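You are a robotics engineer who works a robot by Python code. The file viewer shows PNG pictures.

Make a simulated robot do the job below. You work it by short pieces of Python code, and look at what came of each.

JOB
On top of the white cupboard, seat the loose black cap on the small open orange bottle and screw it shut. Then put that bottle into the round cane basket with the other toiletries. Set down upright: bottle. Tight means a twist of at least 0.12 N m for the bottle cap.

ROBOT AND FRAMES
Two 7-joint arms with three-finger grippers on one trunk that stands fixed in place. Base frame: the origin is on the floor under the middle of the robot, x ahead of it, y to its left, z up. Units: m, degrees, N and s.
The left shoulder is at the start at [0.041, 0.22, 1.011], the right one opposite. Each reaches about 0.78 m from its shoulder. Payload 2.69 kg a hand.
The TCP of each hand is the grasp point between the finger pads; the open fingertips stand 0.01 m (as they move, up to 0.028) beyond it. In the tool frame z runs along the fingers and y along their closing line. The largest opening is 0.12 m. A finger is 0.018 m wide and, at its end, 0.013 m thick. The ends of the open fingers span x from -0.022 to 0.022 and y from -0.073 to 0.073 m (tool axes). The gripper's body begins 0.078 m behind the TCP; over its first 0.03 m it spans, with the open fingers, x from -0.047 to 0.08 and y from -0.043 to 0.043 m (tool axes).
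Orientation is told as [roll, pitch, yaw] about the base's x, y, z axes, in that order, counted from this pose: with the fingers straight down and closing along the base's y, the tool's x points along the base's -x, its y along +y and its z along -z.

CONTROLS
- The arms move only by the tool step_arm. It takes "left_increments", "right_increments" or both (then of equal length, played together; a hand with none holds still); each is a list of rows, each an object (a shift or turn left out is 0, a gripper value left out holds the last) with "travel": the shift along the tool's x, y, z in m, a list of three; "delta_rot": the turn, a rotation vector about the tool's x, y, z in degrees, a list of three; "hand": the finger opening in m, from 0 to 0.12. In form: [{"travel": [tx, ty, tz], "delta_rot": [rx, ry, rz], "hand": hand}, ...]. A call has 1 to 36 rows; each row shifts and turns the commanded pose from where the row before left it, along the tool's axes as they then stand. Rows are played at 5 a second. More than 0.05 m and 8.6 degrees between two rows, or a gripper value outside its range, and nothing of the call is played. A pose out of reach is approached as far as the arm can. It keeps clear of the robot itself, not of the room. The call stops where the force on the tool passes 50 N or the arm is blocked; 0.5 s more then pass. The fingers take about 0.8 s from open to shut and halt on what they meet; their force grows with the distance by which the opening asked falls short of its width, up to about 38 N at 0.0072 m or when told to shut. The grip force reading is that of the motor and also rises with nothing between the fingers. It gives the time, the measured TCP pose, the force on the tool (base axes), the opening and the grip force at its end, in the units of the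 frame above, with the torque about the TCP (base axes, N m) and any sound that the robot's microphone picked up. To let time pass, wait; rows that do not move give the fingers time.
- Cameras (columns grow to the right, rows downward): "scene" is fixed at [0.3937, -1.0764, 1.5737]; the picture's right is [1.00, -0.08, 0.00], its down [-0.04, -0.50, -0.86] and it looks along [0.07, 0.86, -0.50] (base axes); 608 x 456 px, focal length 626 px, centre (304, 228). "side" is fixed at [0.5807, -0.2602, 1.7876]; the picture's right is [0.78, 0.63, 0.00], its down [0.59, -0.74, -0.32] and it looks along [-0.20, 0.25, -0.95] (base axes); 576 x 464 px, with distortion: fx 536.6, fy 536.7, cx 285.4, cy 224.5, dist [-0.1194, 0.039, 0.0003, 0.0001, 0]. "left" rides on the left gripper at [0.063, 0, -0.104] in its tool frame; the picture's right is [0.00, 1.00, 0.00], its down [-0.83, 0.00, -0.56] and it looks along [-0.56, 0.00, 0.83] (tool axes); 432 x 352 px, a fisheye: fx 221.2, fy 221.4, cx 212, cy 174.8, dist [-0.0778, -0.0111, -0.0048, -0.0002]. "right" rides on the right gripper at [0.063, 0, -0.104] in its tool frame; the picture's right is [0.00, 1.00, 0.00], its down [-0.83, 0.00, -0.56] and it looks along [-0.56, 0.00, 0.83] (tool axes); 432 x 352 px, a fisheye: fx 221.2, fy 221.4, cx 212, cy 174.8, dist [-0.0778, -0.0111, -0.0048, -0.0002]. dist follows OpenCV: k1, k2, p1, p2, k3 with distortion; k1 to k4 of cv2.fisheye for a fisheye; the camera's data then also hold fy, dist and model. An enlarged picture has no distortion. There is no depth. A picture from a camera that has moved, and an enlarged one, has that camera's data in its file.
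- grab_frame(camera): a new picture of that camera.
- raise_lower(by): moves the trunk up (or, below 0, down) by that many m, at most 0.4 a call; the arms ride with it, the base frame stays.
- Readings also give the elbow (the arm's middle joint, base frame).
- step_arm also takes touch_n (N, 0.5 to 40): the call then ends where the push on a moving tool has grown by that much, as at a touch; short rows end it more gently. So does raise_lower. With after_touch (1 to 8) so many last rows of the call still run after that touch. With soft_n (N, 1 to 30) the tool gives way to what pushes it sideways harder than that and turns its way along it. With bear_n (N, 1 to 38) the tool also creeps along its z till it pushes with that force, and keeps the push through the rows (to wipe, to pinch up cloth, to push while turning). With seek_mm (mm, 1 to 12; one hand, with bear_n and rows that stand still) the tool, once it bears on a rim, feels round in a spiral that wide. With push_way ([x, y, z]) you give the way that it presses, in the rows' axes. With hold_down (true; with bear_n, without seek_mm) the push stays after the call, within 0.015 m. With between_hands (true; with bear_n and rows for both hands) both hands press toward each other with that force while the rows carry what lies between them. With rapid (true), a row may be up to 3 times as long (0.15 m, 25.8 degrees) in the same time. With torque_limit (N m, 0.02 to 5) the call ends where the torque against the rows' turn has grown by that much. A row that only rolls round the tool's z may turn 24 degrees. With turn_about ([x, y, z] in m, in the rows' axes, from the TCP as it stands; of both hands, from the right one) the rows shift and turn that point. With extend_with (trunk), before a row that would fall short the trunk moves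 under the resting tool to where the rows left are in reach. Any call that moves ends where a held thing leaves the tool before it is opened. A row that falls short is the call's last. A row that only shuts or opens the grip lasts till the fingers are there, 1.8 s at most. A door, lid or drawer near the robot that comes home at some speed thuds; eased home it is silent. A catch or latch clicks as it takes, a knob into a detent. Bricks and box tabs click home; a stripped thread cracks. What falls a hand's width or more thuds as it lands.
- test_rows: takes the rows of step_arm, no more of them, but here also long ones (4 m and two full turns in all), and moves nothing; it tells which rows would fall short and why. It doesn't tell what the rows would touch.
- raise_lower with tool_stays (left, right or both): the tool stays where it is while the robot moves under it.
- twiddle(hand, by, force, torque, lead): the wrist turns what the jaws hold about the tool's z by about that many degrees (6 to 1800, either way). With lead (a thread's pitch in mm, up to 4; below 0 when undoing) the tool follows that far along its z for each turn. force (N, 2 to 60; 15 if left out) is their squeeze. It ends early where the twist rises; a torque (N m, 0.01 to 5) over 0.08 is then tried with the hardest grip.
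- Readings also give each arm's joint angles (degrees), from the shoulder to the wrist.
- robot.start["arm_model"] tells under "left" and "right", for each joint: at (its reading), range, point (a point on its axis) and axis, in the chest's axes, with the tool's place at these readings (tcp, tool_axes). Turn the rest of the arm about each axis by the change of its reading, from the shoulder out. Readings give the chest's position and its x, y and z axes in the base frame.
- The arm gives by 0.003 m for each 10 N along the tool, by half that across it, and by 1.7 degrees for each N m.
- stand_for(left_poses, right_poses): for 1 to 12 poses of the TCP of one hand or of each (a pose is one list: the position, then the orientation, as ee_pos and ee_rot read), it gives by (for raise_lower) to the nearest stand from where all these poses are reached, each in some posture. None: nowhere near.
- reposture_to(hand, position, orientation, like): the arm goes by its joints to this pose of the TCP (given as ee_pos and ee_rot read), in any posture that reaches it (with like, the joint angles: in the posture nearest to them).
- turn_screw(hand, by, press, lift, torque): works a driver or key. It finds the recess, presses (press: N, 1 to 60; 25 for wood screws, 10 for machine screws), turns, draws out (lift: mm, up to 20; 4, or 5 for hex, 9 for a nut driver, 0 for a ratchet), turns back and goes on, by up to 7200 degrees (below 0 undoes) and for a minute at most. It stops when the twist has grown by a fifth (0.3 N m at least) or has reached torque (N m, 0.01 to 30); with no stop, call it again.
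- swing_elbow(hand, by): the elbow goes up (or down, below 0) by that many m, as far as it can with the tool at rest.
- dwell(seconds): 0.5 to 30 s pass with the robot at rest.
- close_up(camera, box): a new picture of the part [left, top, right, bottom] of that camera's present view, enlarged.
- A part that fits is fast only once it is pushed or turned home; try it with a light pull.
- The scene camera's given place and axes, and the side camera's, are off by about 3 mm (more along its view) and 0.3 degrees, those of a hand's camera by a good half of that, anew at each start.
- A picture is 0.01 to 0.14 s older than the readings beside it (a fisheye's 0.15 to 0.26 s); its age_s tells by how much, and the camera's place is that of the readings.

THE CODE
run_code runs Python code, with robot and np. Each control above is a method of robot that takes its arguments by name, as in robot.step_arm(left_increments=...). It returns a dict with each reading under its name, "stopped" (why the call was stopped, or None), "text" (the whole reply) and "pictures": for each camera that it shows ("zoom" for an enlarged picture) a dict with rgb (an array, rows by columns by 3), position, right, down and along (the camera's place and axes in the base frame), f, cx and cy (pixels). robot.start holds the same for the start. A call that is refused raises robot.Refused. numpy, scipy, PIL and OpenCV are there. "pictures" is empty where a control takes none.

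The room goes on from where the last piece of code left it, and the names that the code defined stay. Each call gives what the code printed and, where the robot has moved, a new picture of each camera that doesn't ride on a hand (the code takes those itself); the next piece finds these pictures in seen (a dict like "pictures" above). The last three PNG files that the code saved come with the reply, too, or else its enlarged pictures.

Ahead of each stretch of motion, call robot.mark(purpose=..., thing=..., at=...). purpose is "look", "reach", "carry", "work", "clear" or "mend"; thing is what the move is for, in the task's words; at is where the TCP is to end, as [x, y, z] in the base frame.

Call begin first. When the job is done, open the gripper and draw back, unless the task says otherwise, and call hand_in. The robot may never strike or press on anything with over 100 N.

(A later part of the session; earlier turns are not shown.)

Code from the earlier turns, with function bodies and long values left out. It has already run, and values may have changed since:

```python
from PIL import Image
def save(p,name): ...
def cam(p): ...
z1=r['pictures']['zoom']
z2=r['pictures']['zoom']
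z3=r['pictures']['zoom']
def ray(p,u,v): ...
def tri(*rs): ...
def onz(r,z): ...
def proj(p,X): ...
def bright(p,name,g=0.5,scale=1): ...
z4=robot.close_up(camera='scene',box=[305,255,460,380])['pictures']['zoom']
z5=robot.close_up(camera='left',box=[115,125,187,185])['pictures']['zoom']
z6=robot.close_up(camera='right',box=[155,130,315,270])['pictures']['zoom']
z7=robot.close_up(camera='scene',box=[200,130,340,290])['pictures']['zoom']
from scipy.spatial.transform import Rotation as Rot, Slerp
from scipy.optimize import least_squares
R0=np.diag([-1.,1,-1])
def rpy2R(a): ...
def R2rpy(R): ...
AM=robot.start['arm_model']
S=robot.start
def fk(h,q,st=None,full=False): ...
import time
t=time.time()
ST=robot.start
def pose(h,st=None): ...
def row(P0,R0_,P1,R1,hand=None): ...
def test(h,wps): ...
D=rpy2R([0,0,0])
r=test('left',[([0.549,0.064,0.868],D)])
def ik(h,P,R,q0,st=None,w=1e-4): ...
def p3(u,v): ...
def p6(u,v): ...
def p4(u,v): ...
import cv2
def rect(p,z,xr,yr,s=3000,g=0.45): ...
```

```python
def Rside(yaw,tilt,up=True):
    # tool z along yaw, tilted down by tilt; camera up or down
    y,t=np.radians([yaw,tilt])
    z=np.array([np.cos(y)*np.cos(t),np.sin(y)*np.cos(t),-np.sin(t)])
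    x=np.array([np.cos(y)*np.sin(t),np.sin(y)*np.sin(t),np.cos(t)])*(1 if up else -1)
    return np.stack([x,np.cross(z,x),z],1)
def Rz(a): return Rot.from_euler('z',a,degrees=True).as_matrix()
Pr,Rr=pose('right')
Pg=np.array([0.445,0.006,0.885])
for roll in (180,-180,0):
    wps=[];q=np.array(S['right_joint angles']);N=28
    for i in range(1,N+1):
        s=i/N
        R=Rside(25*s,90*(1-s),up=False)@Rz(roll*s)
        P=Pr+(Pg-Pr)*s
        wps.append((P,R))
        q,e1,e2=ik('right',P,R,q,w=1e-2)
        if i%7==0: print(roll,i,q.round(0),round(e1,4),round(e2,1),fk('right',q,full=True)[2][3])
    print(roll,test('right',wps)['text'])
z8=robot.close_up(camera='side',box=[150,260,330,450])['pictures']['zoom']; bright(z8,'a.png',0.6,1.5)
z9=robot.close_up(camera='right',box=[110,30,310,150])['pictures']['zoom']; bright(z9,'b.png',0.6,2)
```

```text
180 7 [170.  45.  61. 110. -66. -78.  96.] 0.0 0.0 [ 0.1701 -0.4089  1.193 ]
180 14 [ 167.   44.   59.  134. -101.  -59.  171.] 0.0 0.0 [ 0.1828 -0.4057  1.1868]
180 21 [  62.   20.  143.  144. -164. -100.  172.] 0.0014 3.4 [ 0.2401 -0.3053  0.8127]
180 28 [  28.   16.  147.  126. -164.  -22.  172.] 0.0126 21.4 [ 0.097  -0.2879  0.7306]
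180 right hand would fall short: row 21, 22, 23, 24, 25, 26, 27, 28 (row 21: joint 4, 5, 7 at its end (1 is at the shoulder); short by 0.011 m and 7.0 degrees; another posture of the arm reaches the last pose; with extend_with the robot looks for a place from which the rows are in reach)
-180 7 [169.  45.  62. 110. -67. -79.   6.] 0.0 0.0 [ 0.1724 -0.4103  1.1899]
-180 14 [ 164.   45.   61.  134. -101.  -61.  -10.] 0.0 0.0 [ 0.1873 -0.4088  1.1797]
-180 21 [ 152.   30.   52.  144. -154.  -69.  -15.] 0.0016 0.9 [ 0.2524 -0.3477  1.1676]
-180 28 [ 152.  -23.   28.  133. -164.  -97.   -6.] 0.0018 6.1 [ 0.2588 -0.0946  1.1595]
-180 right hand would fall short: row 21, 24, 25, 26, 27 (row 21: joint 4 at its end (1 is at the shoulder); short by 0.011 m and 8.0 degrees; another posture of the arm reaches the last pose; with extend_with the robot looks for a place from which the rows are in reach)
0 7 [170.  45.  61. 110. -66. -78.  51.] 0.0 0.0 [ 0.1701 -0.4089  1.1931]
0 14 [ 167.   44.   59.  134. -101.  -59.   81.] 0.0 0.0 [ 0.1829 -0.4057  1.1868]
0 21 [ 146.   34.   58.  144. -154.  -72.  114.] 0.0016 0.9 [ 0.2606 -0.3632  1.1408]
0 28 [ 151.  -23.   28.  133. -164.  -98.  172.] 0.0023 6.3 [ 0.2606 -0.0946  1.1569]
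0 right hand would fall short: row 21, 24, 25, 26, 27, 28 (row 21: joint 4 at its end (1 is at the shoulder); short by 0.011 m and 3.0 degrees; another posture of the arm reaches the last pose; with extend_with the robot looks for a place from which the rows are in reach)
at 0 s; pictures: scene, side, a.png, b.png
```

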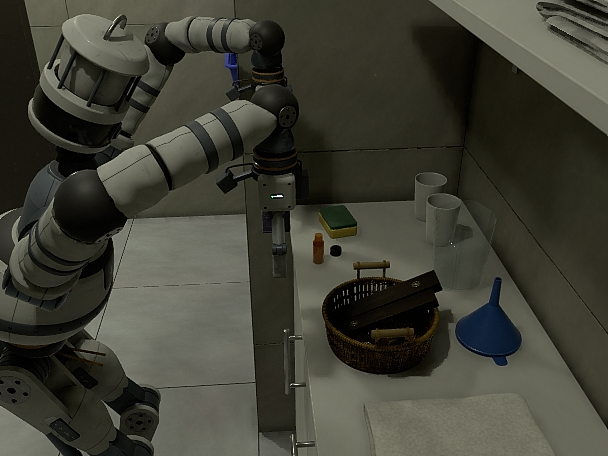

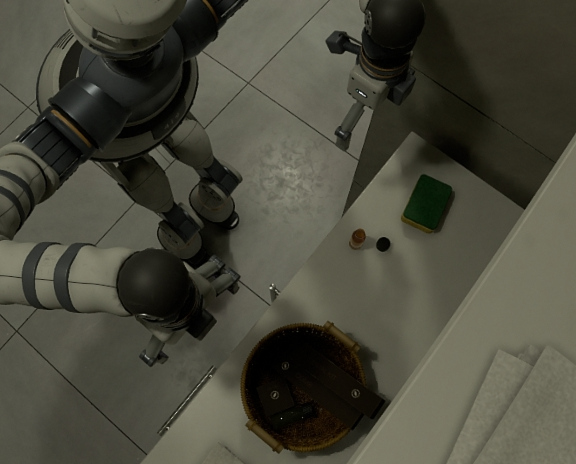

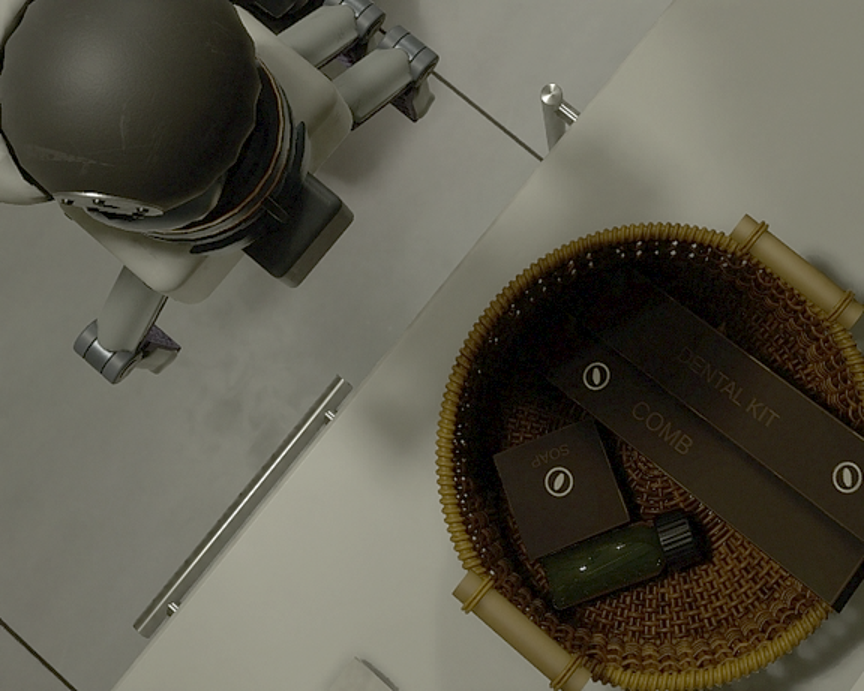

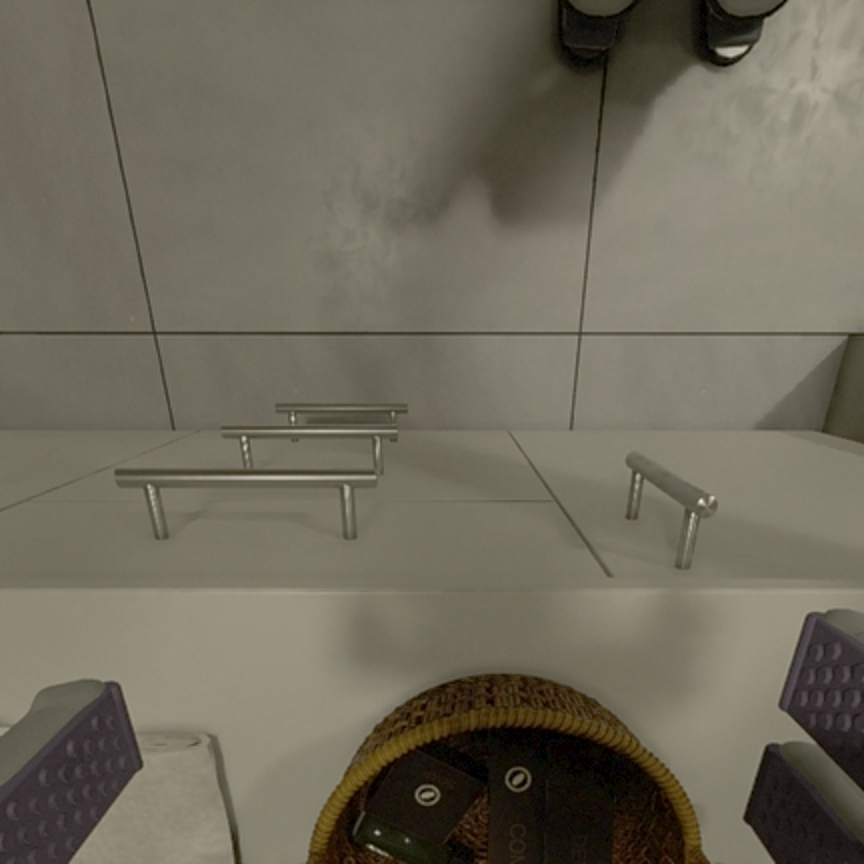

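```python
def ik_fix(h,P,R,q0,j,val,st=None):
    rg=np.array(AM[h]['range'])
    def f(q):
        p,r=fk(h,q,st)
        return np.r_[(p-P)*10,Rot.from_matrix(r@R.T).as_rotvec(),0.1*np.radians(q[j]-val)]
    s=least_squares(f,np.clip(np.array(q0,float),rg[:,0]+.01,rg[:,1]-.01),bounds=(rg[:,0],rg[:,1]))
    return s.x,np.linalg.norm(s.fun)
B=np.array([0.509,0.034,0.87])
for yaw in (25,40):
  for tilt in (0,10):
    R=Rside(yaw,tilt);P=B-0.008*R[:,2]
    for j1 in (150,130,110,90,70,50):
        out=[]
        for q0 in ([j1,10,80,110,-150,-50,-20],[j1,10,80,110,30,50,160],[j1,10,80,110,150,-50,0],[j1,10,80,110,-30,50,-160]):
            q,e=ik_fix('right',P,R,q0,0,j1)
            if e<1e-3: out.append(q.round(0).tolist());el=fk('right',q,full=True)[2][3]
        print(yaw,tilt,out,el if out else '')
print('handle top',tri(ray(z8,551/1.5,95/1.5),ray(z9,706/2,505/2)))
```

```text
25 0 [] 
25 0 [[130.0, 5.0, 39.0, 119.0, -12.0, 85.0, 141.0]] [ 0.3249 -0.2293  1.0813]
25 0 [[110.0, 22.0, 61.0, 119.0, -22.0, 77.0, 115.0], [110.0, 22.0, 61.0, 119.0, 158.0, -77.0, -65.0]] [ 0.3207 -0.3046  0.9887]
25 0 [[90.0, 27.0, 83.0, 119.0, -27.0, 69.0, 96.0], [90.0, 27.0, 83.0, 119.0, 153.0, -69.0, -84.0]] [ 0.2923 -0.3301  0.9069]
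25 0 [[70.0, 26.0, 104.0, 119.0, -29.0, 59.0, 77.0], [70.0, 26.0, 104.0, 119.0, 151.0, -59.0, -103.0]] [ 0.2502 -0.3253  0.8339]
25 0 [[50.0, 18.0, 126.0, 119.0, -26.0, 49.0, 53.0], [50.0, 18.0, 126.0, 119.0, 154.0, -49.0, -127.0]] [ 0.1913 -0.2869  0.7676]
25 10 [[150.0, -13.0, 27.0, 121.0, 4.0, 73.0, 166.0]] [ 0.2774 -0.1447  1.1651]
25 10 [[130.0, 13.0, 49.0, 121.0, -3.0, 74.0, 129.0]] [ 0.3206 -0.2674  1.0834]
25 10 [[110.0, 25.0, 70.0, 121.0, -7.0, 72.0, 104.0]] [ 0.3166 -0.3179  0.9927]
25 10 [[90.0, 28.0, 91.0, 121.0, -10.0, 69.0, 84.0]] [ 0.2934 -0.331   0.9106]
25 10 [[70.0, 24.0, 112.0, 121.0, -11.0, 65.0, 63.0]] [ 0.2551 -0.3157  0.8342]
25 10 [[50.0, 12.0, 133.0, 121.0, -11.0, 61.0, 36.0]] [ 0.1958 -0.2612  0.7648]
40 0 [] 
40 0 [[130.0, 16.0, 37.0, 117.0, -33.0, 68.0, 146.0], [130.0, 16.0, 37.0, 117.0, 147.0, -68.0, -34.0]] [ 0.3185 -0.2843  1.0783]
40 0 [[110.0, 32.0, 62.0, 117.0, -35.0, 53.0, 122.0], [110.0, 32.0, 62.0, 117.0, 145.0, -53.0, -58.0]] [ 0.3014 -0.3531  0.9895]
40 0 [[90.0, 37.0, 85.0, 117.0, -32.0, 43.0, 101.0], [90.0, 37.0, 85.0, 117.0, 148.0, -43.0, -79.0]] [ 0.2732 -0.3722  0.9158]
40 0 [[70.0, 35.0, 109.0, 117.0, -21.0, 35.0, 76.0], [70.0, 35.0, 109.0, 117.0, 159.0, -35.0, -104.0]] [ 0.2378 -0.3644  0.8477]
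40 0 [[50.0, 24.0, 133.0, 117.0, 1.0, 31.0, 36.0]] [ 0.1887 -0.3213  0.778 ]
40 10 [[150.0, -8.0, 18.0, 120.0, 158.0, -68.0, -5.0]] [ 0.283  -0.172   1.1673]
40 10 [[130.0, 24.0, 47.0, 120.0, -21.0, 53.0, 132.0], [130.0, 24.0, 47.0, 120.0, 159.0, -53.0, -48.0]] [ 0.3079 -0.3198  1.0783]
40 10 [[110.0, 35.0, 70.0, 120.0, -14.0, 46.0, 104.0]] [ 0.2957 -0.3642  0.9934]
40 10 [[90.0, 37.0, 93.0, 120.0, -5.0, 43.0, 79.0]] [ 0.274  -0.3733  0.9196]
40 10 [[70.0, 33.0, 116.0, 120.0, 5.0, 43.0, 53.0]] [ 0.2432 -0.3564  0.8474]
40 10 [[50.0, 18.0, 140.0, 120.0, -163.0, -48.0, -161.0], [50.0, 18.0, 140.0, 120.0, 17.0, 48.0, 19.0], [50.0, 18.0, 140.0, 120.0, -163.0, -48.0, -161.0]] [ 0.1948 -0.295   0.7722]
handle top (array([ 0.4299, -0.1121,  0.7802]), [0.000630044077328309, 0.0006300440773283239])
at 0 s; pictures: none, as the robot has not moved
```

```python
YAW=22
Rh=Rside(YAW,0)
Pg=np.array([0.509,0.034,0.895])-0.085*Rh[:,2]
q0=np.array(S['right_joint angles'])
for j1 in (110,95,80):
    qg,e=ik_fix('right',Pg,Rh,[100,28,73,118,-27,65,106],0,j1);print(qg,e)
    wps=[]
    for s in np.linspace(0,1,25)[1:]:
        P,R,pts=fk('right',q0+(qg-q0)*s,full=True);wps.append((P,R))
        if len(wps)%3==0: print(round(s,2),P,R[:,2],pts[5],pts[3])
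    print(test('right',wps)['text'])
```

```text
[110.      24.1063  61.7716 137.0291 -21.3662  94.7228 108.1765] 6.330639362385061e-12
0.12 [ 0.4618 -0.1678  1.0029] [ 0.1213  0.2328 -0.9649] [ 0.435  -0.2191  1.2156] [ 0.2129 -0.3714  1.1926]
0.25 [ 0.4805 -0.0766  0.9603] [ 0.191   0.4876 -0.8519] [ 0.4384 -0.1841  1.1481] [ 0.2381 -0.3639  1.1721]
0.38 [0.4804 0.0025 0.9369] [ 0.2425  0.7067 -0.6646] [ 0.4269 -0.1534  1.0834] [ 0.2606 -0.3563  1.148 ]
0.5 [0.4719 0.0586 0.9294] [ 0.3166  0.844  -0.4329] [ 0.4021 -0.1275  1.0248] [ 0.2799 -0.3486  1.1207]
0.62 [0.4634 0.0857 0.9295] [ 0.4393  0.8741 -0.2074] [ 0.3665 -0.107   0.9751] [ 0.2955 -0.3408  1.0905]
0.75 [0.4568 0.0828 0.9271] [ 0.6067  0.7938 -0.0421] [ 0.323  -0.0922  0.9364] [ 0.3071 -0.3329  1.0581]
0.88 [0.4481 0.053  0.9157] [0.7853 0.6185 0.0276] [ 0.2749 -0.0833  0.9096] [ 0.3143 -0.3249  1.0241]
1.0 [0.4302 0.0022 0.895 ] [ 0.9272  0.3746 -0.    ] [ 0.2258 -0.0804  0.895 ] [ 0.3168 -0.3168  0.9889]
every row is in reach
[ 95.      29.3575  75.6496 137.0288 -26.4289  88.4838  94.1626] 4.105395232632469e-09
0.12 [ 0.4602 -0.1664  0.9969] [ 0.1005  0.2414 -0.9652] [ 0.438  -0.2197  1.2097] [ 0.2174 -0.3738  1.1863]
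0.25 [ 0.475  -0.0728  0.9507] [ 0.1498  0.5083 -0.8481] [ 0.4419 -0.1848  1.1376] [ 0.2452 -0.3689  1.1582]
0.38 [0.4701 0.0089 0.9275] [ 0.185   0.7391 -0.6477] [ 0.4293 -0.1541  1.0702] [ 0.2684 -0.364   1.1257]
0.5 [0.4582 0.0667 0.9241] [ 0.2524  0.8833 -0.3951] [ 0.4026 -0.1281  1.0112] [ 0.2864 -0.3591  1.0895]
0.62 [0.4492 0.0938 0.9304] [ 0.3815  0.9123 -0.1486] [ 0.3651 -0.1074  0.9632] [ 0.2984 -0.3542  1.0505]
0.75 [0.4459 0.089  0.9333] [0.5678 0.8228 0.0251] [ 0.3206 -0.0924  0.9277] [ 0.304  -0.3493  1.0097]
0.88 [0.4429 0.0562 0.9224] [0.7702 0.633  0.0778] [ 0.273  -0.0833  0.9052] [ 0.3031 -0.3444  0.9682]
1.0 [0.4302 0.0022 0.895 ] [ 0.9272  0.3746 -0.    ] [ 0.2258 -0.0804  0.895 ] [ 0.2954 -0.3395  0.9269]
every row is in reach
[ 80.      31.037   89.6659 137.0285 -29.6286  81.9146  81.8302] 1.28215024060844e-13
0.12 [ 0.4577 -0.1626  0.991 ] [ 0.076   0.2476 -0.9659] [ 0.4409 -0.2172  1.2039] [ 0.2223 -0.3744  1.1807]
0.25 [ 0.4666 -0.0646  0.941 ] [ 0.0996  0.5252 -0.8451] [ 0.4447 -0.1804  1.1273] [ 0.2531 -0.3701  1.1454]
0.38 [0.4553 0.0208 0.9182] [ 0.1144  0.7669 -0.6315] [ 0.43   -0.1483  1.0574] [ 0.2769 -0.3659  1.1046]
0.5 [0.4393 0.0804 0.9194] [ 0.1747  0.9174 -0.3577] [ 0.4007 -0.1219  0.9982] [ 0.2926 -0.3618  1.0597]
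0.62 [0.4306 0.1067 0.9322] [ 0.3143  0.9449 -0.0915] [ 0.3613 -0.1016  0.9523] [ 0.2997 -0.3578  1.0121]
0.75 [0.4321 0.0987 0.9399] [0.5253 0.8463 0.0881] [ 0.3163 -0.0878  0.9204] [ 0.2976 -0.3539  0.9638]
0.88 [0.4366 0.061  0.9289] [0.7555 0.6435 0.1226] [ 0.27   -0.0808  0.9019] [ 0.2863 -0.3502  0.9163]
1.0 [0.4302 0.0022 0.895 ] [ 0.9272  0.3746 -0.    ] [ 0.2258 -0.0804  0.895 ] [ 0.2662 -0.3465  0.8715]
every row is in reach
at 0 s; pictures: scene, side
```

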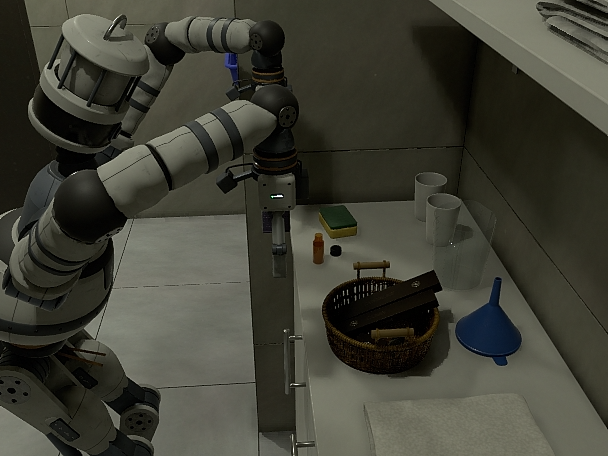

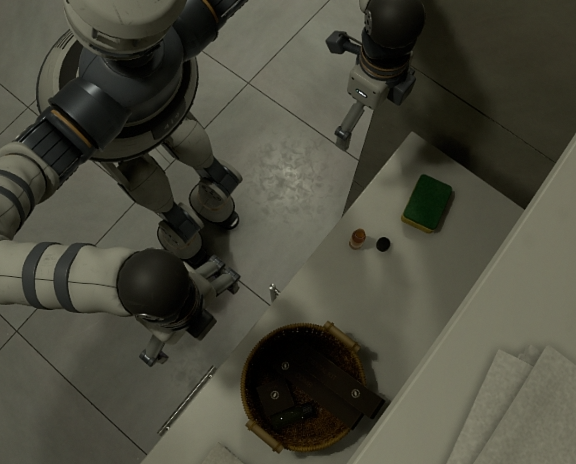

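```python
def ease(n,k=0.25):
    t=(np.arange(n)+0.5)/n
    v=np.minimum(1,np.minimum(t,1-t)/k+0.15)
    return np.cumsum(v)/v.sum()
def slerp(Ra,Rb,s): return Ra@Rot.from_rotvec(Rot.from_matrix(Ra.T@Rb).as_rotvec()*s).as_matrix()
def bez(ps,s):
    ps=[np.array(p,float) for p in ps]
    while len(ps)>1: ps=[a+(b-a)*s for a,b in zip(ps,ps[1:])]
    return ps[0]
def path(h,ps,R1,n,hand=None,k=0.25):
    P,R=pose(h);o=ST[h+'_opening']
    return [(bez([P]+list(ps),s),slerp(R,R1,s),hand) for s in ease(n,k)]
def rows(h,wps):
    P,R=pose(h);out=[]
    for w in wps:
        out.append(row(P,R,w[0],w[1],w[2] if len(w)>2 else None));P,R=np.array(w[0]),w[1]
    return out
def mx(rs): return max(np.linalg.norm(r['travel']) for r in rs),max(np.linalg.norm(r['delta_rot']) for r in rs)
def step(**k):
    global ST
    ST=robot.step_arm(**k);print(ST['text']);return ST
YAW=25;Rh=Rside(YAW,0)
Pg=np.array([0.509,0.034,0.885])-0.068*Rh[:,2]
wr=path('right',[[0.43,-0.02,0.97],Pg],Rh,26,0.06)
wl=path('left',[[0.52,0.10,1.0],[0.545,0.070,0.925]],rpy2R([0,0,45]),26,0.046)
for h,w in(('right',wr),('left',wl)):
    q=np.array(ST[h+'_joint angles'])
    for i,(P,R,_) in enumerate(w):
        q,e1,e2=ik(h,P,R,q,w=1e-2)
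        if i%3==1: print(h,P,R[:,2],q.round(0),round(e1,4))
rr,rl=rows('right',wr),rows('left',wl);print(mx(rr),mx(rl))
print(robot.test_rows(left_increments=rl,right_increments=rr)['text'])
```

```text
right [ 0.4166 -0.2435  1.0588] [-0.0108  0.0567 -0.9983] [ 169.   37.   53.   80.  -46. -100.   36.] 0.0
right [ 0.4194 -0.2008  1.0407] [-0.0232  0.2495 -0.9681] [167.  39.  54.  83. -38. -91.  49.] 0.0
right [ 0.4236 -0.1459  1.0148] [ 0.0264  0.5068 -0.8617] [164.  44.  53.  93. -31. -72.  66.] 0.0
right [ 0.4279 -0.0993  0.9892] [ 0.1483  0.7019 -0.6966] [162.  49.  50. 107. -28. -48.  79.] 0.0
right [ 0.4323 -0.0611  0.9639] [ 0.3234  0.8041 -0.4989] [159.  51.  45. 121. -26. -18.  90.] 0.0
right [ 0.4368 -0.0312  0.939 ] [ 0.5242  0.7972 -0.2995] [149.  49.  45. 132. -22.  16.  95.] 0.0
right [ 0.4415 -0.0097  0.9145] [ 0.7195  0.6823 -0.1295] [131.  42.  52. 137. -22.  51. 101.] 0.0
right [0.4455 0.002  0.8941] [ 0.8569  0.5146 -0.0291] [116.  32.  58. 136. -24.  76. 107.] 0.0
right [0.4474 0.0053 0.885 ] [0.9063 0.4226 0.    ] [109.  27.  61. 133. -24.  86. 110.] 0.0
left [0.423  0.1423 1.0597] [ 0.0017  0.     -1.    ] [169.  20.  52.  77. -37. -94.  41.] 0.0
left [0.4417 0.1338 1.0473] [ 0.0015  0.0001 -1.    ] [166.  17.  51.  73. -37. -93.  44.] 0.0
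left [0.4663 0.122  1.0288] [ 0.0013  0.0001 -1.    ] [162.  13.  49.  67. -37. -91.  48.] 0.0
left [0.4879 0.1108 1.0099] [ 0.001   0.0002 -1.    ] [158.  10.  48.  62. -36. -90.  53.] 0.0
left [0.5064 0.1002 0.9906] [ 0.0008  0.0002 -1.    ] [154.   6.  46.  56. -36. -89.  57.] 0.0
left [0.5218 0.0902 0.9707] [ 0.0005  0.0001 -1.    ] [150.   3.  45.  51. -35. -88.  62.] 0.0
left [0.5341 0.0808 0.9504] [ 0.0003  0.0001 -1.    ] [146.   0.  43.  47. -35. -88.  67.] 0.0
left [0.5421 0.0733 0.933 ] [ 0.0001  0.     -1.    ] [143.  -2.  42.  44. -34. -87.  72.] 0.0
left [0.545 0.07  0.925] [ 0.  0. -1.] [142.  -3.  42.  42. -34. -86.  74.] 0.0
(np.float64(0.021086696732343733), np.float64(7.607070390082174)) (np.float64(0.011192054886190204), np.float64(2.108872997179527))
every row is in reach
at 0 s; pictures: scene, side
```

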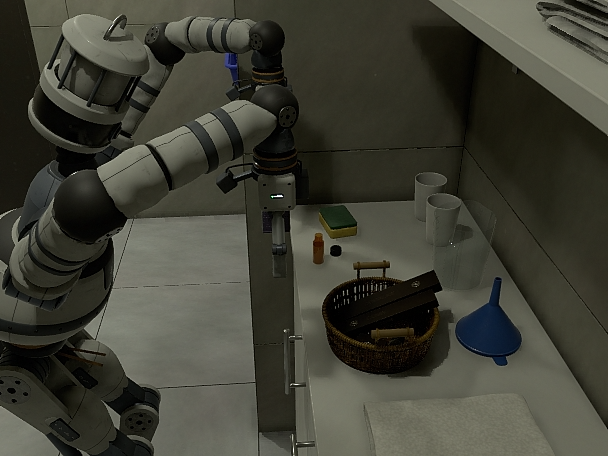

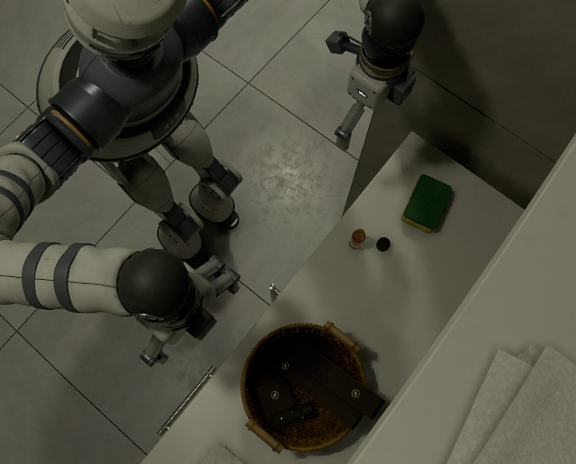

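```python
def zoom(c,box): return robot.close_up(camera=c,box=[int(b) for b in box])['pictures']['zoom']
cal0={h:[zoom(h,[60,120,160,220]),zoom(h,[280,110,390,220])] for h in('left','right')}
cal0['scene']=z7;cal0['side']=z8
robot.mark(purpose='reach',thing='black cap (left hand) and orange bottle (right hand)',at=[0.545,0.070,0.925])
step(left_increments=rl,right_increments=rr)
S1=ST
l1=zoom('left',[132,80,292,240]);r1=zoom('right',[132,40,292,200]);s1=zoom('scene',[270,180,390,270])
bright(l1,'a.png',0.6,2);bright(r1,'b.png',0.6,2);bright(s1,'c.png',0.6,2)
```

```text
clock: 5.6
left_ee_pos: [0.5446, 0.0713, 0.9241]
left_ee_rot: [0.0, 0.1, 45.1]
left_ft_force: [0.4, -0.5, -0.6]
left_torque: [0.04, 0.04, 0.02]
left_opening: 0.0455
left_grasp_force: 0.1
left_joint angles: [141.9, -2.0, 43.4, 42.8, -35.4, -86.3, 74.7]
left_elbow: [0.3026, 0.1897, 1.1396]
right_ee_pos: [0.4469, 0.0052, 0.8853]
right_ee_rot: [115.0, 89.9, -39.8]
right_ft_force: [-0.1, -0.5, -0.4]
right_torque: [-0.02, 0.01, 0.0]
right_opening: 0.0601
right_grasp_force: 0.0
right_joint angles: [118.2, 21.9, 52.3, 133.1, -21.4, 89.8, 119.3]
right_elbow: [0.3211, -0.3065, 1.0276]
left joints allow a turn about the tool's z of: [250.0, -110.0]
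right joints allow a turn about the tool's z of: [160.0, -140.0]
trunk travel left (down, up): [-0.378, 0.06]
chest position: [0.0228, -0.0004, 1.017]
chest axes: [[0.9299, 0.0, -0.3679], [0.0, 1.0, 0.0], [0.3679, 0.0, 0.9299]]
at 6 s; pictures: scene, side, a.png, b.png, c.png
```

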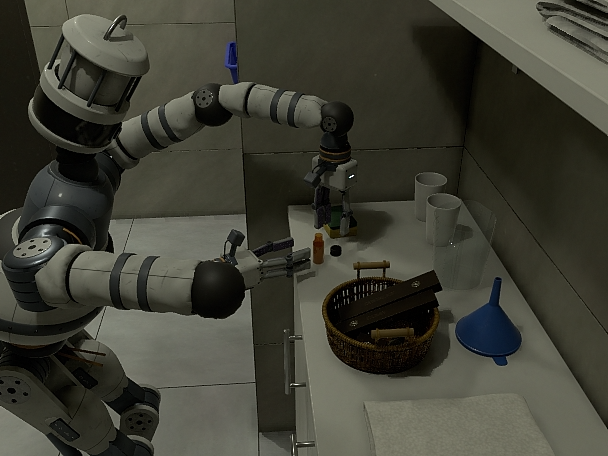

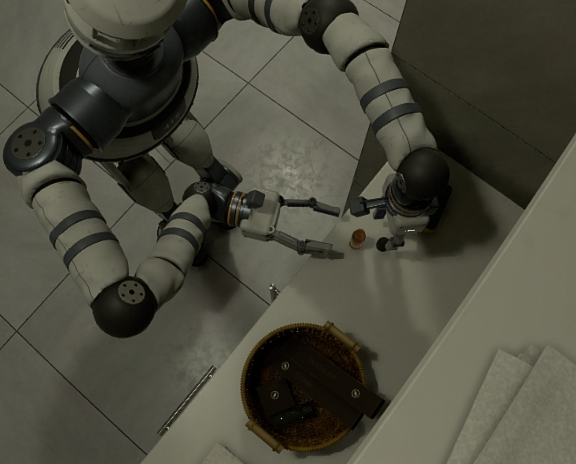

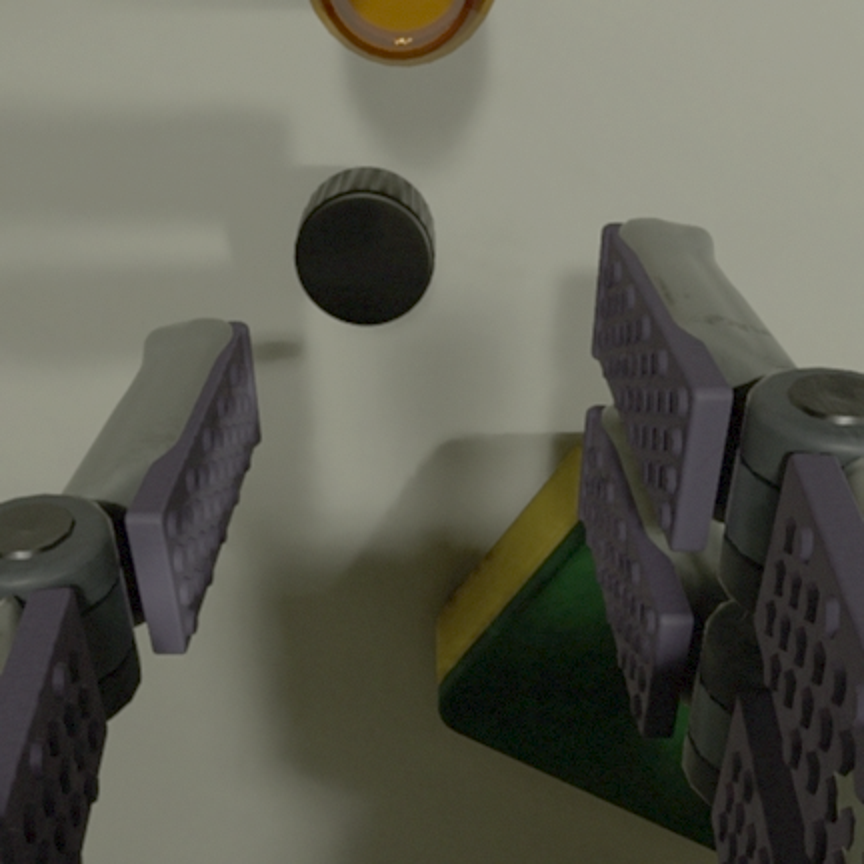

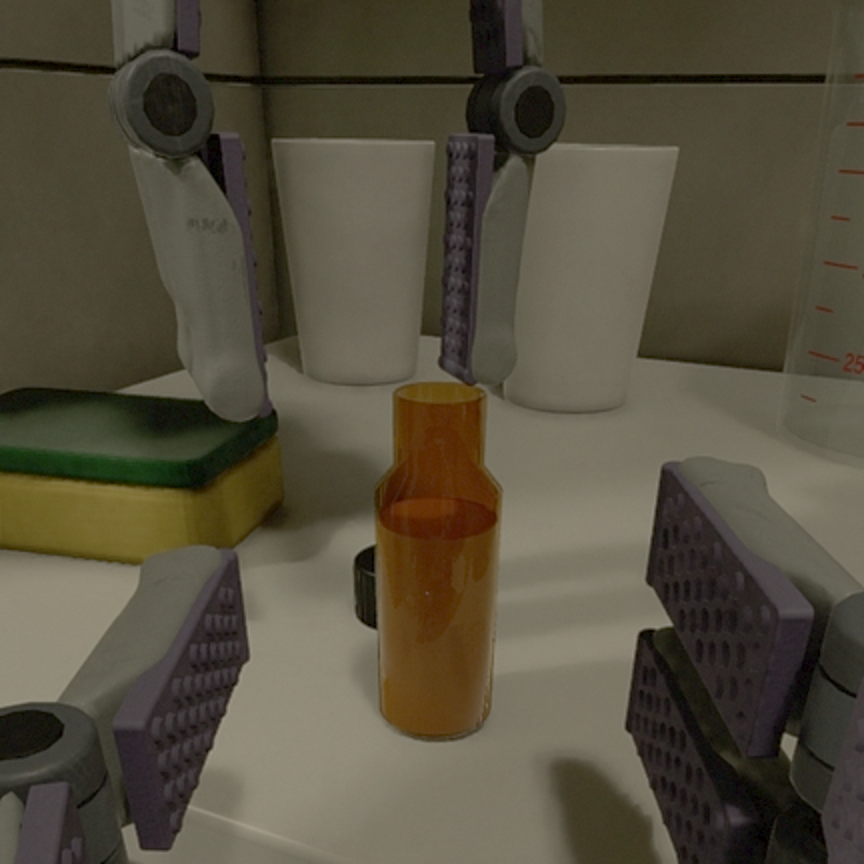

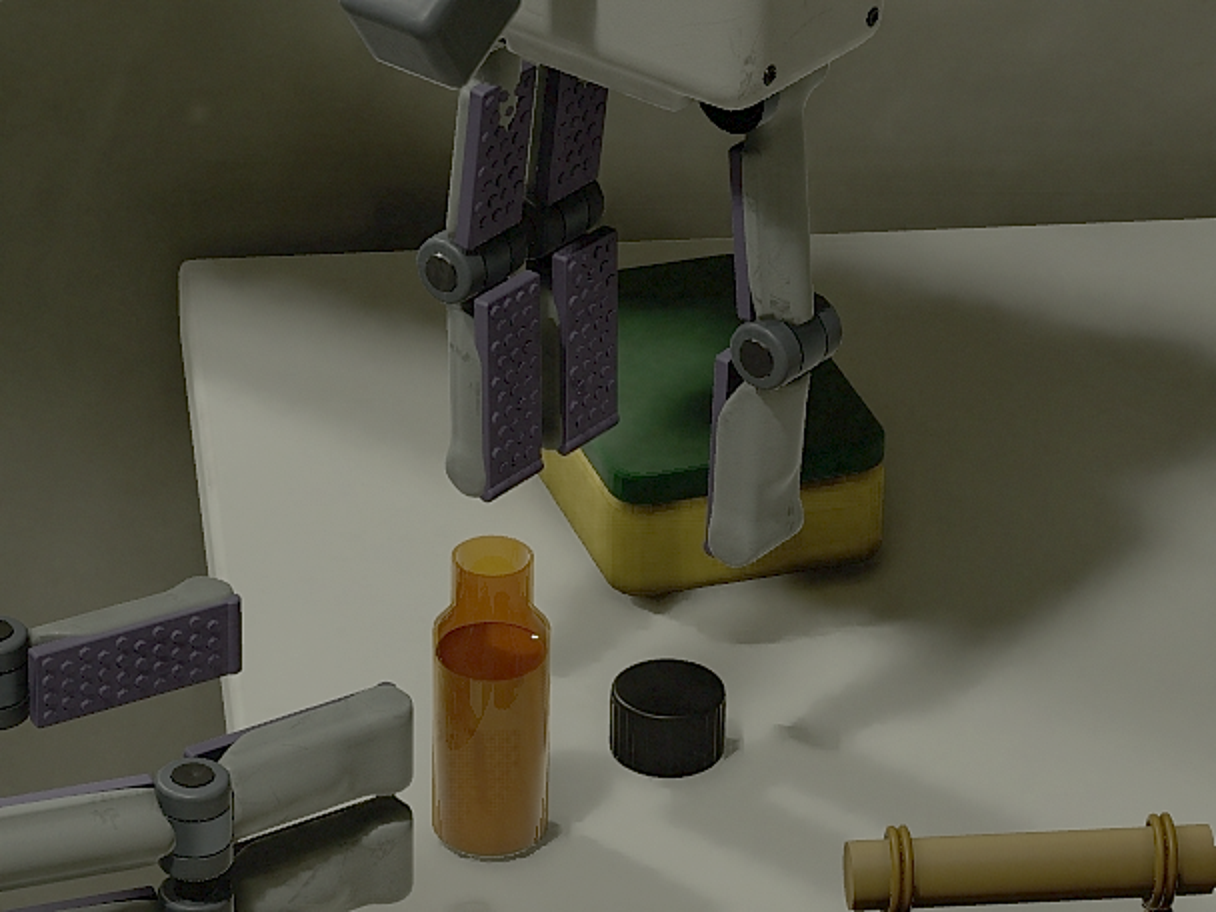

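```python
l2=zoom('left',[160,35,260,135]);bright(l2,'a.png',0.6,2)
d2=zoom('side',[295,185,415,281]);bright(d2,'b.png',0.6,2)
r2=zoom('right',[165,85,265,185]);bright(r2,'c.png',0.6,2)
def totool(h,X,st=None):
    P,R=pose(h,st);return R.T@(np.array(X)-P)
def r2x(p,u,v): return ray(p,u/2,v/2)
def onplane(r,P,n):
    o,d=r;return o+d*((P-o)@n)/(d@n)
P,R=pose('left')
for uv,y in(((247,323),-1),((261,440),-1),((602,225),1),((592,355),1),((587,408),1)):
    print(totool('left',onplane(r2x(l1,*uv),P+R[:,1]*y*0.0228,R[:,1])))
x,e=tri(r2x(l1,602,225),r2x(r1,272,416));print(x,e,totool('left',x))
x,e=tri(r2x(l1,602,225),r2x(s1,491,501));print(x,e,totool('left',x))
print('cap',tri(r2x(l1,364.5,257),r2x(z5,605,597)),tri(r2x(l1,364.5,257),r2x(s1,668,688)))
```

```text
[ 0.0137 -0.0228  0.0143]
[-0.0032 -0.0228  0.0149]
[0.0204 0.0228 0.031 ]
[0.0021 0.0228 0.0298]
[-0.0065  0.0228  0.03  ]
[0.513  0.0714 0.8993] [0.0006427953287735108, 0.0006427953287734844] [0.0222 0.0224 0.0249]
[0.5151 0.0721 0.8954] [0.0012846206164111652, 0.0012846206164110938] [0.0202 0.0215 0.0287]
cap (array([0.5512, 0.0612, 0.8553]), [0.0003825804407185529, 0.0003825804407184184]) (array([0.5526, 0.0615, 0.8534]), [0.001122530733611391, 0.0011225307336115444])
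at 6 s; pictures: a.png, b.png, c.png
```

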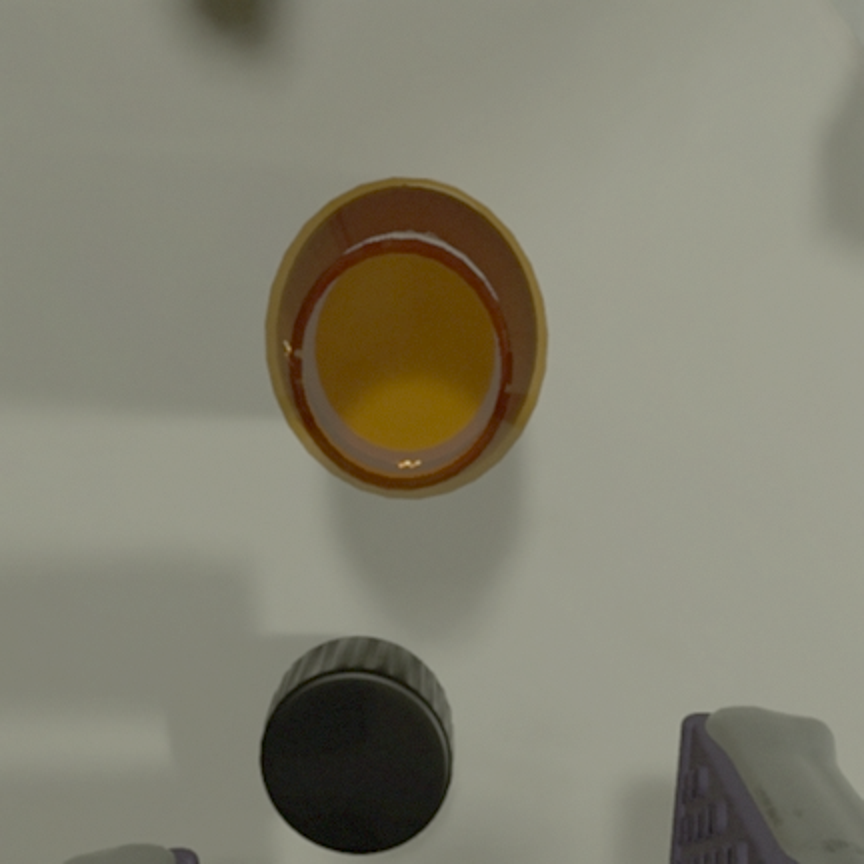

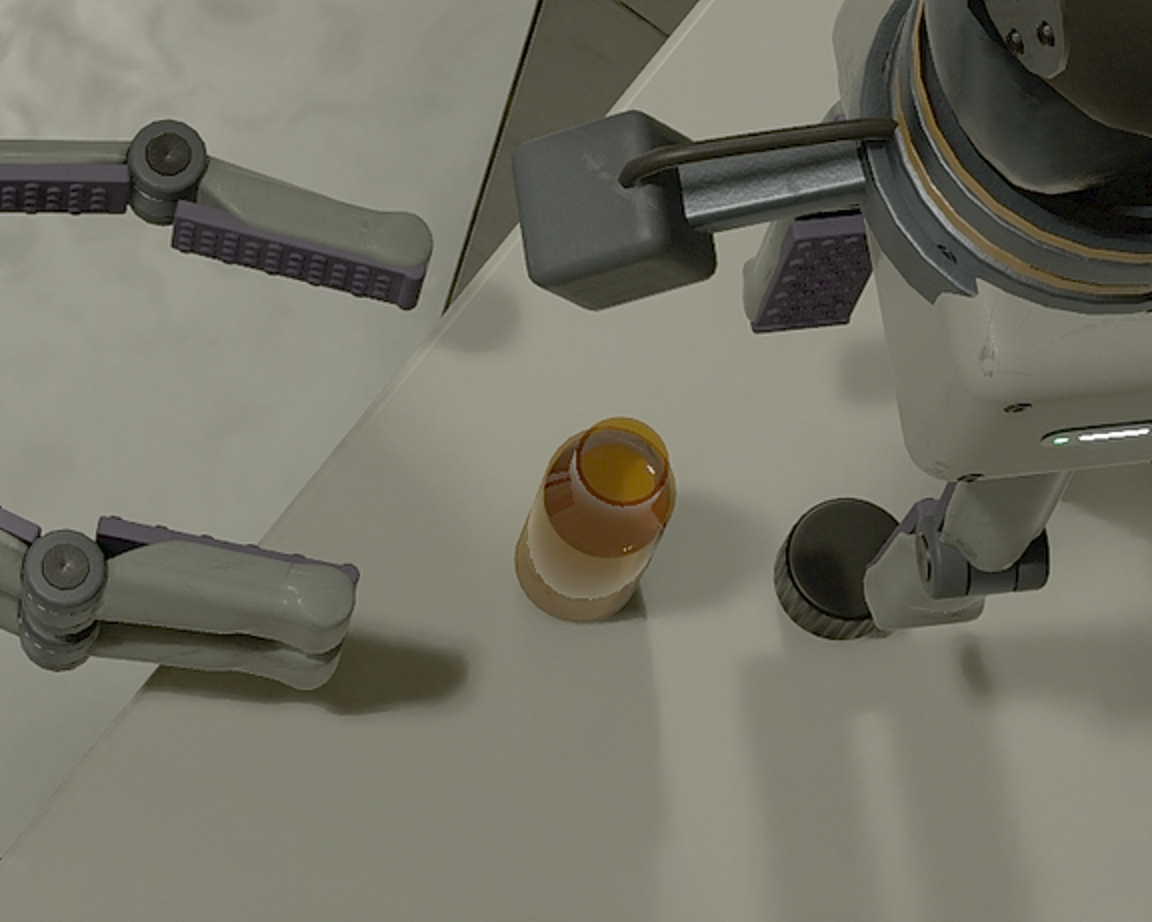

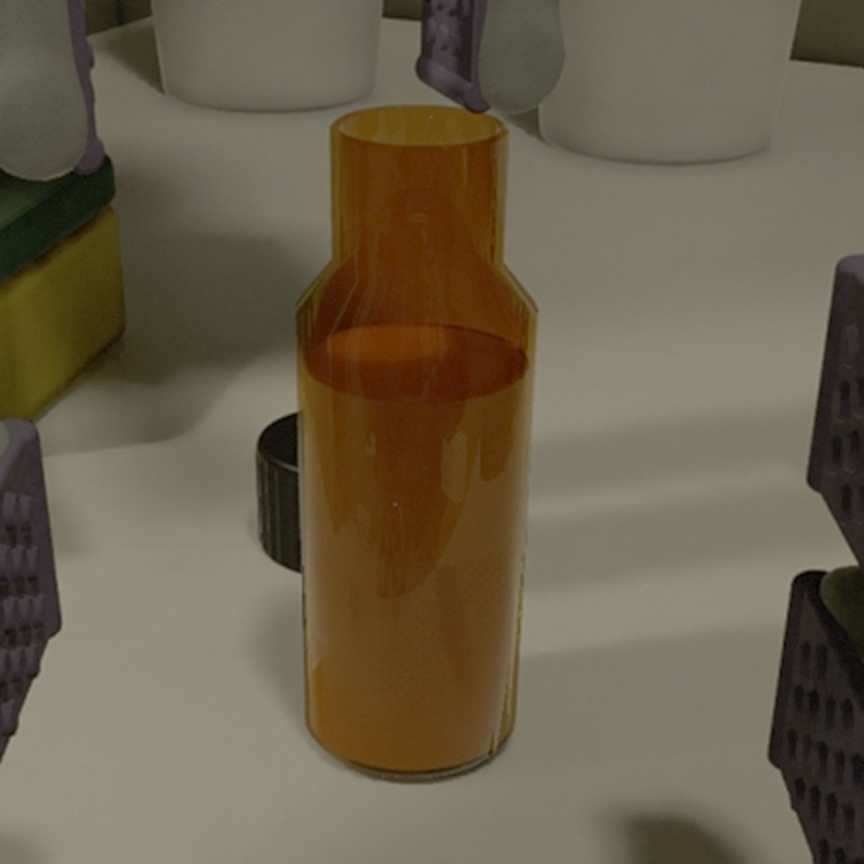

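```python
CAMS=['left','right','scene','side']
def corr(p,c,x=None):
    x=CAL[c] if x is None else x
    M=np.stack([p['right'],p['down'],p['along']],1)
    q=dict(p);q['position']=np.array(p['position'])+M@x[:3]
    M2=M@Rot.from_rotvec(x[3:]).as_matrix()
    q['right'],q['down'],q['along']=M2.T
    return q
# (picture,camera,hand,x,side,kind,u,v)
F=[(l1,'left','left',*a) for a in[(.009,-1,0,241,328),(-.009,-1,0,256,438),(.022,1,0,609,231),(.004,1,0,598,353),(-.004,1,0,594,413),(.009,-1,1,160,515),(-.009,-1,1,186,652),(.022,1,1,694,390),(.004,1,1,671,549),(-.004,1,1,661,616),(-.022,1,1,645,735)]]
F+=[(r1,'right','right',*a) for a in[(.009,-1,0,229,556),(-.009,-1,0,243,657),(.022,1,0,671,469),(.004,1,0,652,582),(-.004,1,0,646,636),(-.022,1,0,632,727),(.009,-1,1,140,729),(-.009,-1,1,168,848),(.022,1,1,781,616),(.004,1,1,747,755)]]
F+=[(r1,'right','left',*a) for a in[(.022,1,0,264,409),(.009,-1,0,469,378),(-.009,-1,0,444,366),(.022,1,1,238,134),(.009,-1,1,479,135)]]
F+=[(s1,'scene','left',*a) for a in[(.022,1,0,489,496),(.004,1,0,540,467),(-.004,1,0,565,451),(-.022,1,0,616,421)]]
F+=[(s1,'scene','right',*a) for a in[(.009,-1,0,235,598),(-.009,-1,0,236,669)]]
F+=[(d2,'side','left',*a) for a in[(.022,1,0,756,327),(.004,1,0,846,320)]]
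F+=[(d2,'side','right',*a) for a in[(.009,-1,0,418,274),(-.009,-1,0,408,302),(.022,1,0,352,572)]]
O=[(l2,'left',0,402,362),(r2,'right',0,419,127),(z5,'left',0,267,547),(d2,'side',0,624,462),(s1,'scene',0,492,555),
   (l2,'left',1,356,762),(z5,'left',1,605,597),(s1,'scene',1,668,688),(z2,'side',1,772,540),
   (z3,'side',2,364/.9,309/.9),(z6,'right',2,404,274),(z4,'scene',2,320/.8,398/.8),
   (z3,'side',3,720/.9,452/.9),(z6,'right',3,488,618),(z4,'scene',3,680/.8,170/.8),
   (z3,'side',4,311/.9,459/.9),(z6,'right',4,267,298)]
X0=np.array([[.51,.033,.91],[.551,.061,.855],[.545,-.217,.876],[.658,-.184,.93],[.56,-.264,.87]])
def res(v):
    c={k:v[6*i:6*i+6] for i,k in enumerate(CAMS)};g=v[24:30];dp=v[30:33];X=X0+v[33:].reshape(-1,3);out=[]
    def e(p,k,Xw,u,w,s):
        q=corr(p,k,c[k])
        if p is r1 or p is r2: q['position']=q['position']+dp
        d=(Xw-q['position'])@q['along']
        return (proj(q,Xw)-np.array([u,w])/2)*d/q['f']/s
    for p,k,h,x,sd,kind,u,w in F:
        P,R=pose(h,S1);o=S1[h+'_opening']
        z=(0.0265+g[0] if h=='left' else 0.0255+g[1])-(0.042+g[2])*kind
        Xw=P+R@np.array([x,sd*(o/2+0.001+g[3+kind]),z])+(dp if h=='right' else 0)
        out+=list(e(p,k,Xw,u,w,0.0004))
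    for p,k,i,u,w in O: out+=list(e(p,k,X[i],u,w,0.0008 if (p is z5 or p is z6) else 0.0003))
    for k in CAMS:
        f=0.6 if k in('left','right') else 1
        out+=list(c[k][:3]/(np.array([.003,.003,.005])*f))+list(c[k][3:]/(np.radians(.3)*f))
    out+=list(g/np.array([.001,.001,.005,.001,.001,.001]))+list(dp/0.0007)
    return np.array(out)
sol=least_squares(res,np.zeros(33+15),x_scale=0.001)
v=sol.x;CAL={k:v[6*i:6*i+6] for i,k in enumerate(CAMS)}
print(CAL,v[24:33]);print(X0+v[33:].reshape(-1,3));print(np.sqrt(np.mean(sol.fun**2)),np.abs(sol.fun).max())
M,C=(X0+v[33:].reshape(-1,3))[:2]
q=corr(r2,'right');q['position']=q['position']+v[30:33];n=Rh[:,2]
for nm,uv in(('neckL',(331,127)),('neckR',(508,127)),('neck base',(505,262)),('shoulderL',(296,313)),('shoulderR',(538,310)),('botL',(306,725)),('botR',(516,725))):
    print(nm,onplane(r2x(q,*uv),M,n))
print('bottom front',onplane(r2x(q,412,782),M-0.0115*n,n))
q=corr(l2,'left');a,b=onz(r2x(q,260,760),C[2]),onz(r2x(q,452,760),C[2]);print('cap dia',np.linalg.norm(a-b))
q=corr(z1,'scene');n2=np.array([0.135,0.99,0]);print('cap bottom',onplane(ray(q,349,317),C-0.012*n2,n2))
```

```text
{'left': array([ 0.0015, -0.    ,  0.0009,  0.0012, -0.0011,  0.0037]), 'right': array([-0.0014,  0.0008,  0.0024, -0.0001, -0.0022,  0.0012]), 'scene': array([-0.0008,  0.0002, -0.0014,  0.0016, -0.0022, -0.0035]), 'side': array([-0.0002,  0.0002, -0.0012, -0.0046, -0.0006, -0.0028])} [-0.0011  0.0001  0.0043  0.0006  0.0014 -0.      0.0001 -0.001  -0.0001]
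[[ 0.5091  0.0336  0.9073]
 [ 0.55    0.0624  0.856 ]
 [ 0.5475 -0.2195  0.876 ]
 [ 0.6602 -0.1867  0.9308]
 [ 0.5635 -0.2669  0.8678]]
0.8135289073827445 2.373779311687283
neckL [0.5055 0.0413 0.9068]
neckR [0.5125 0.0261 0.9069]
neck base [0.5126 0.026  0.8941]
shoulderL [0.5038 0.0448 0.8888]
shoulderR [0.5141 0.0228 0.8893]
botL [0.5037 0.0451 0.8401]
botR [0.514  0.023  0.8402]
bottom front [0.4985 0.0291 0.8399]
cap dia 0.024099153364833294
cap bottom [0.5492 0.0504 0.8411]
at 6 s; pictures: none, as the robot has not moved
```

```python
robot.mark(purpose='reach',thing='black cap',at=[0.550,0.0624,0.872])
wl=path('left',[[0.550,0.0624,0.905],[0.550,0.0624,0.89],[0.550,0.0624,0.872]],rpy2R([0,0,45]),7)
step(left_increments=rows('left',wl))
l3=zoom('left',[152,100,272,220]);r3=zoom('right',[152,80,272,200]);s3=zoom('scene',[290,215,370,275])
bright(l3,'a.png',0.6,2);bright(r3,'b.png',0.6,2);bright(s3,'c.png',0.6,2)
print(proj(corr(l3,'left'),C)*2, totool('left',C))
```

```text
clock: 7.4
left_ee_pos: [0.5507, 0.0607, 0.8726]
left_ee_rot: [0.0, 0.1, 45.1]
left_ft_force: [0.0, -0.1, 0.3]
left_torque: [0.02, 0.0, -0.02]
left_opening: 0.0455
left_grasp_force: 0.1
left_joint angles: [137.3, -3.4, 41.4, 44.4, -35.8, -79.9, 75.9]
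left_elbow: [0.3132, 0.1839, 1.1195]
right_ee_pos: [0.447, 0.0051, 0.8853]
right_ee_rot: [112.6, 89.7, -42.2]
right_ft_force: [0.3, 0.6, 0.0]
right_torque: [0.01, 0.0, -0.02]
right_opening: 0.0601
right_grasp_force: 0.0
right_joint angles: [118.2, 21.9, 52.2, 133.1, -21.4, 89.7, 119.3]
right_elbow: [0.3211, -0.3065, 1.0276]
left joints allow a turn about the tool's z of: [250.0, -110.0]
trunk travel left (down, up): [-0.378, 0.06]
chest position: [0.0228, -0.0004, 1.017]
chest axes: [[0.9299, 0.0, -0.3679], [0.0, 1.0, 0.0], [0.3679, 0.0, 0.9299]]
[429.5685 398.009 ] [-0.0007  0.0016  0.0166]
at 7 s; pictures: scene, side, a.png, b.png, c.png
```

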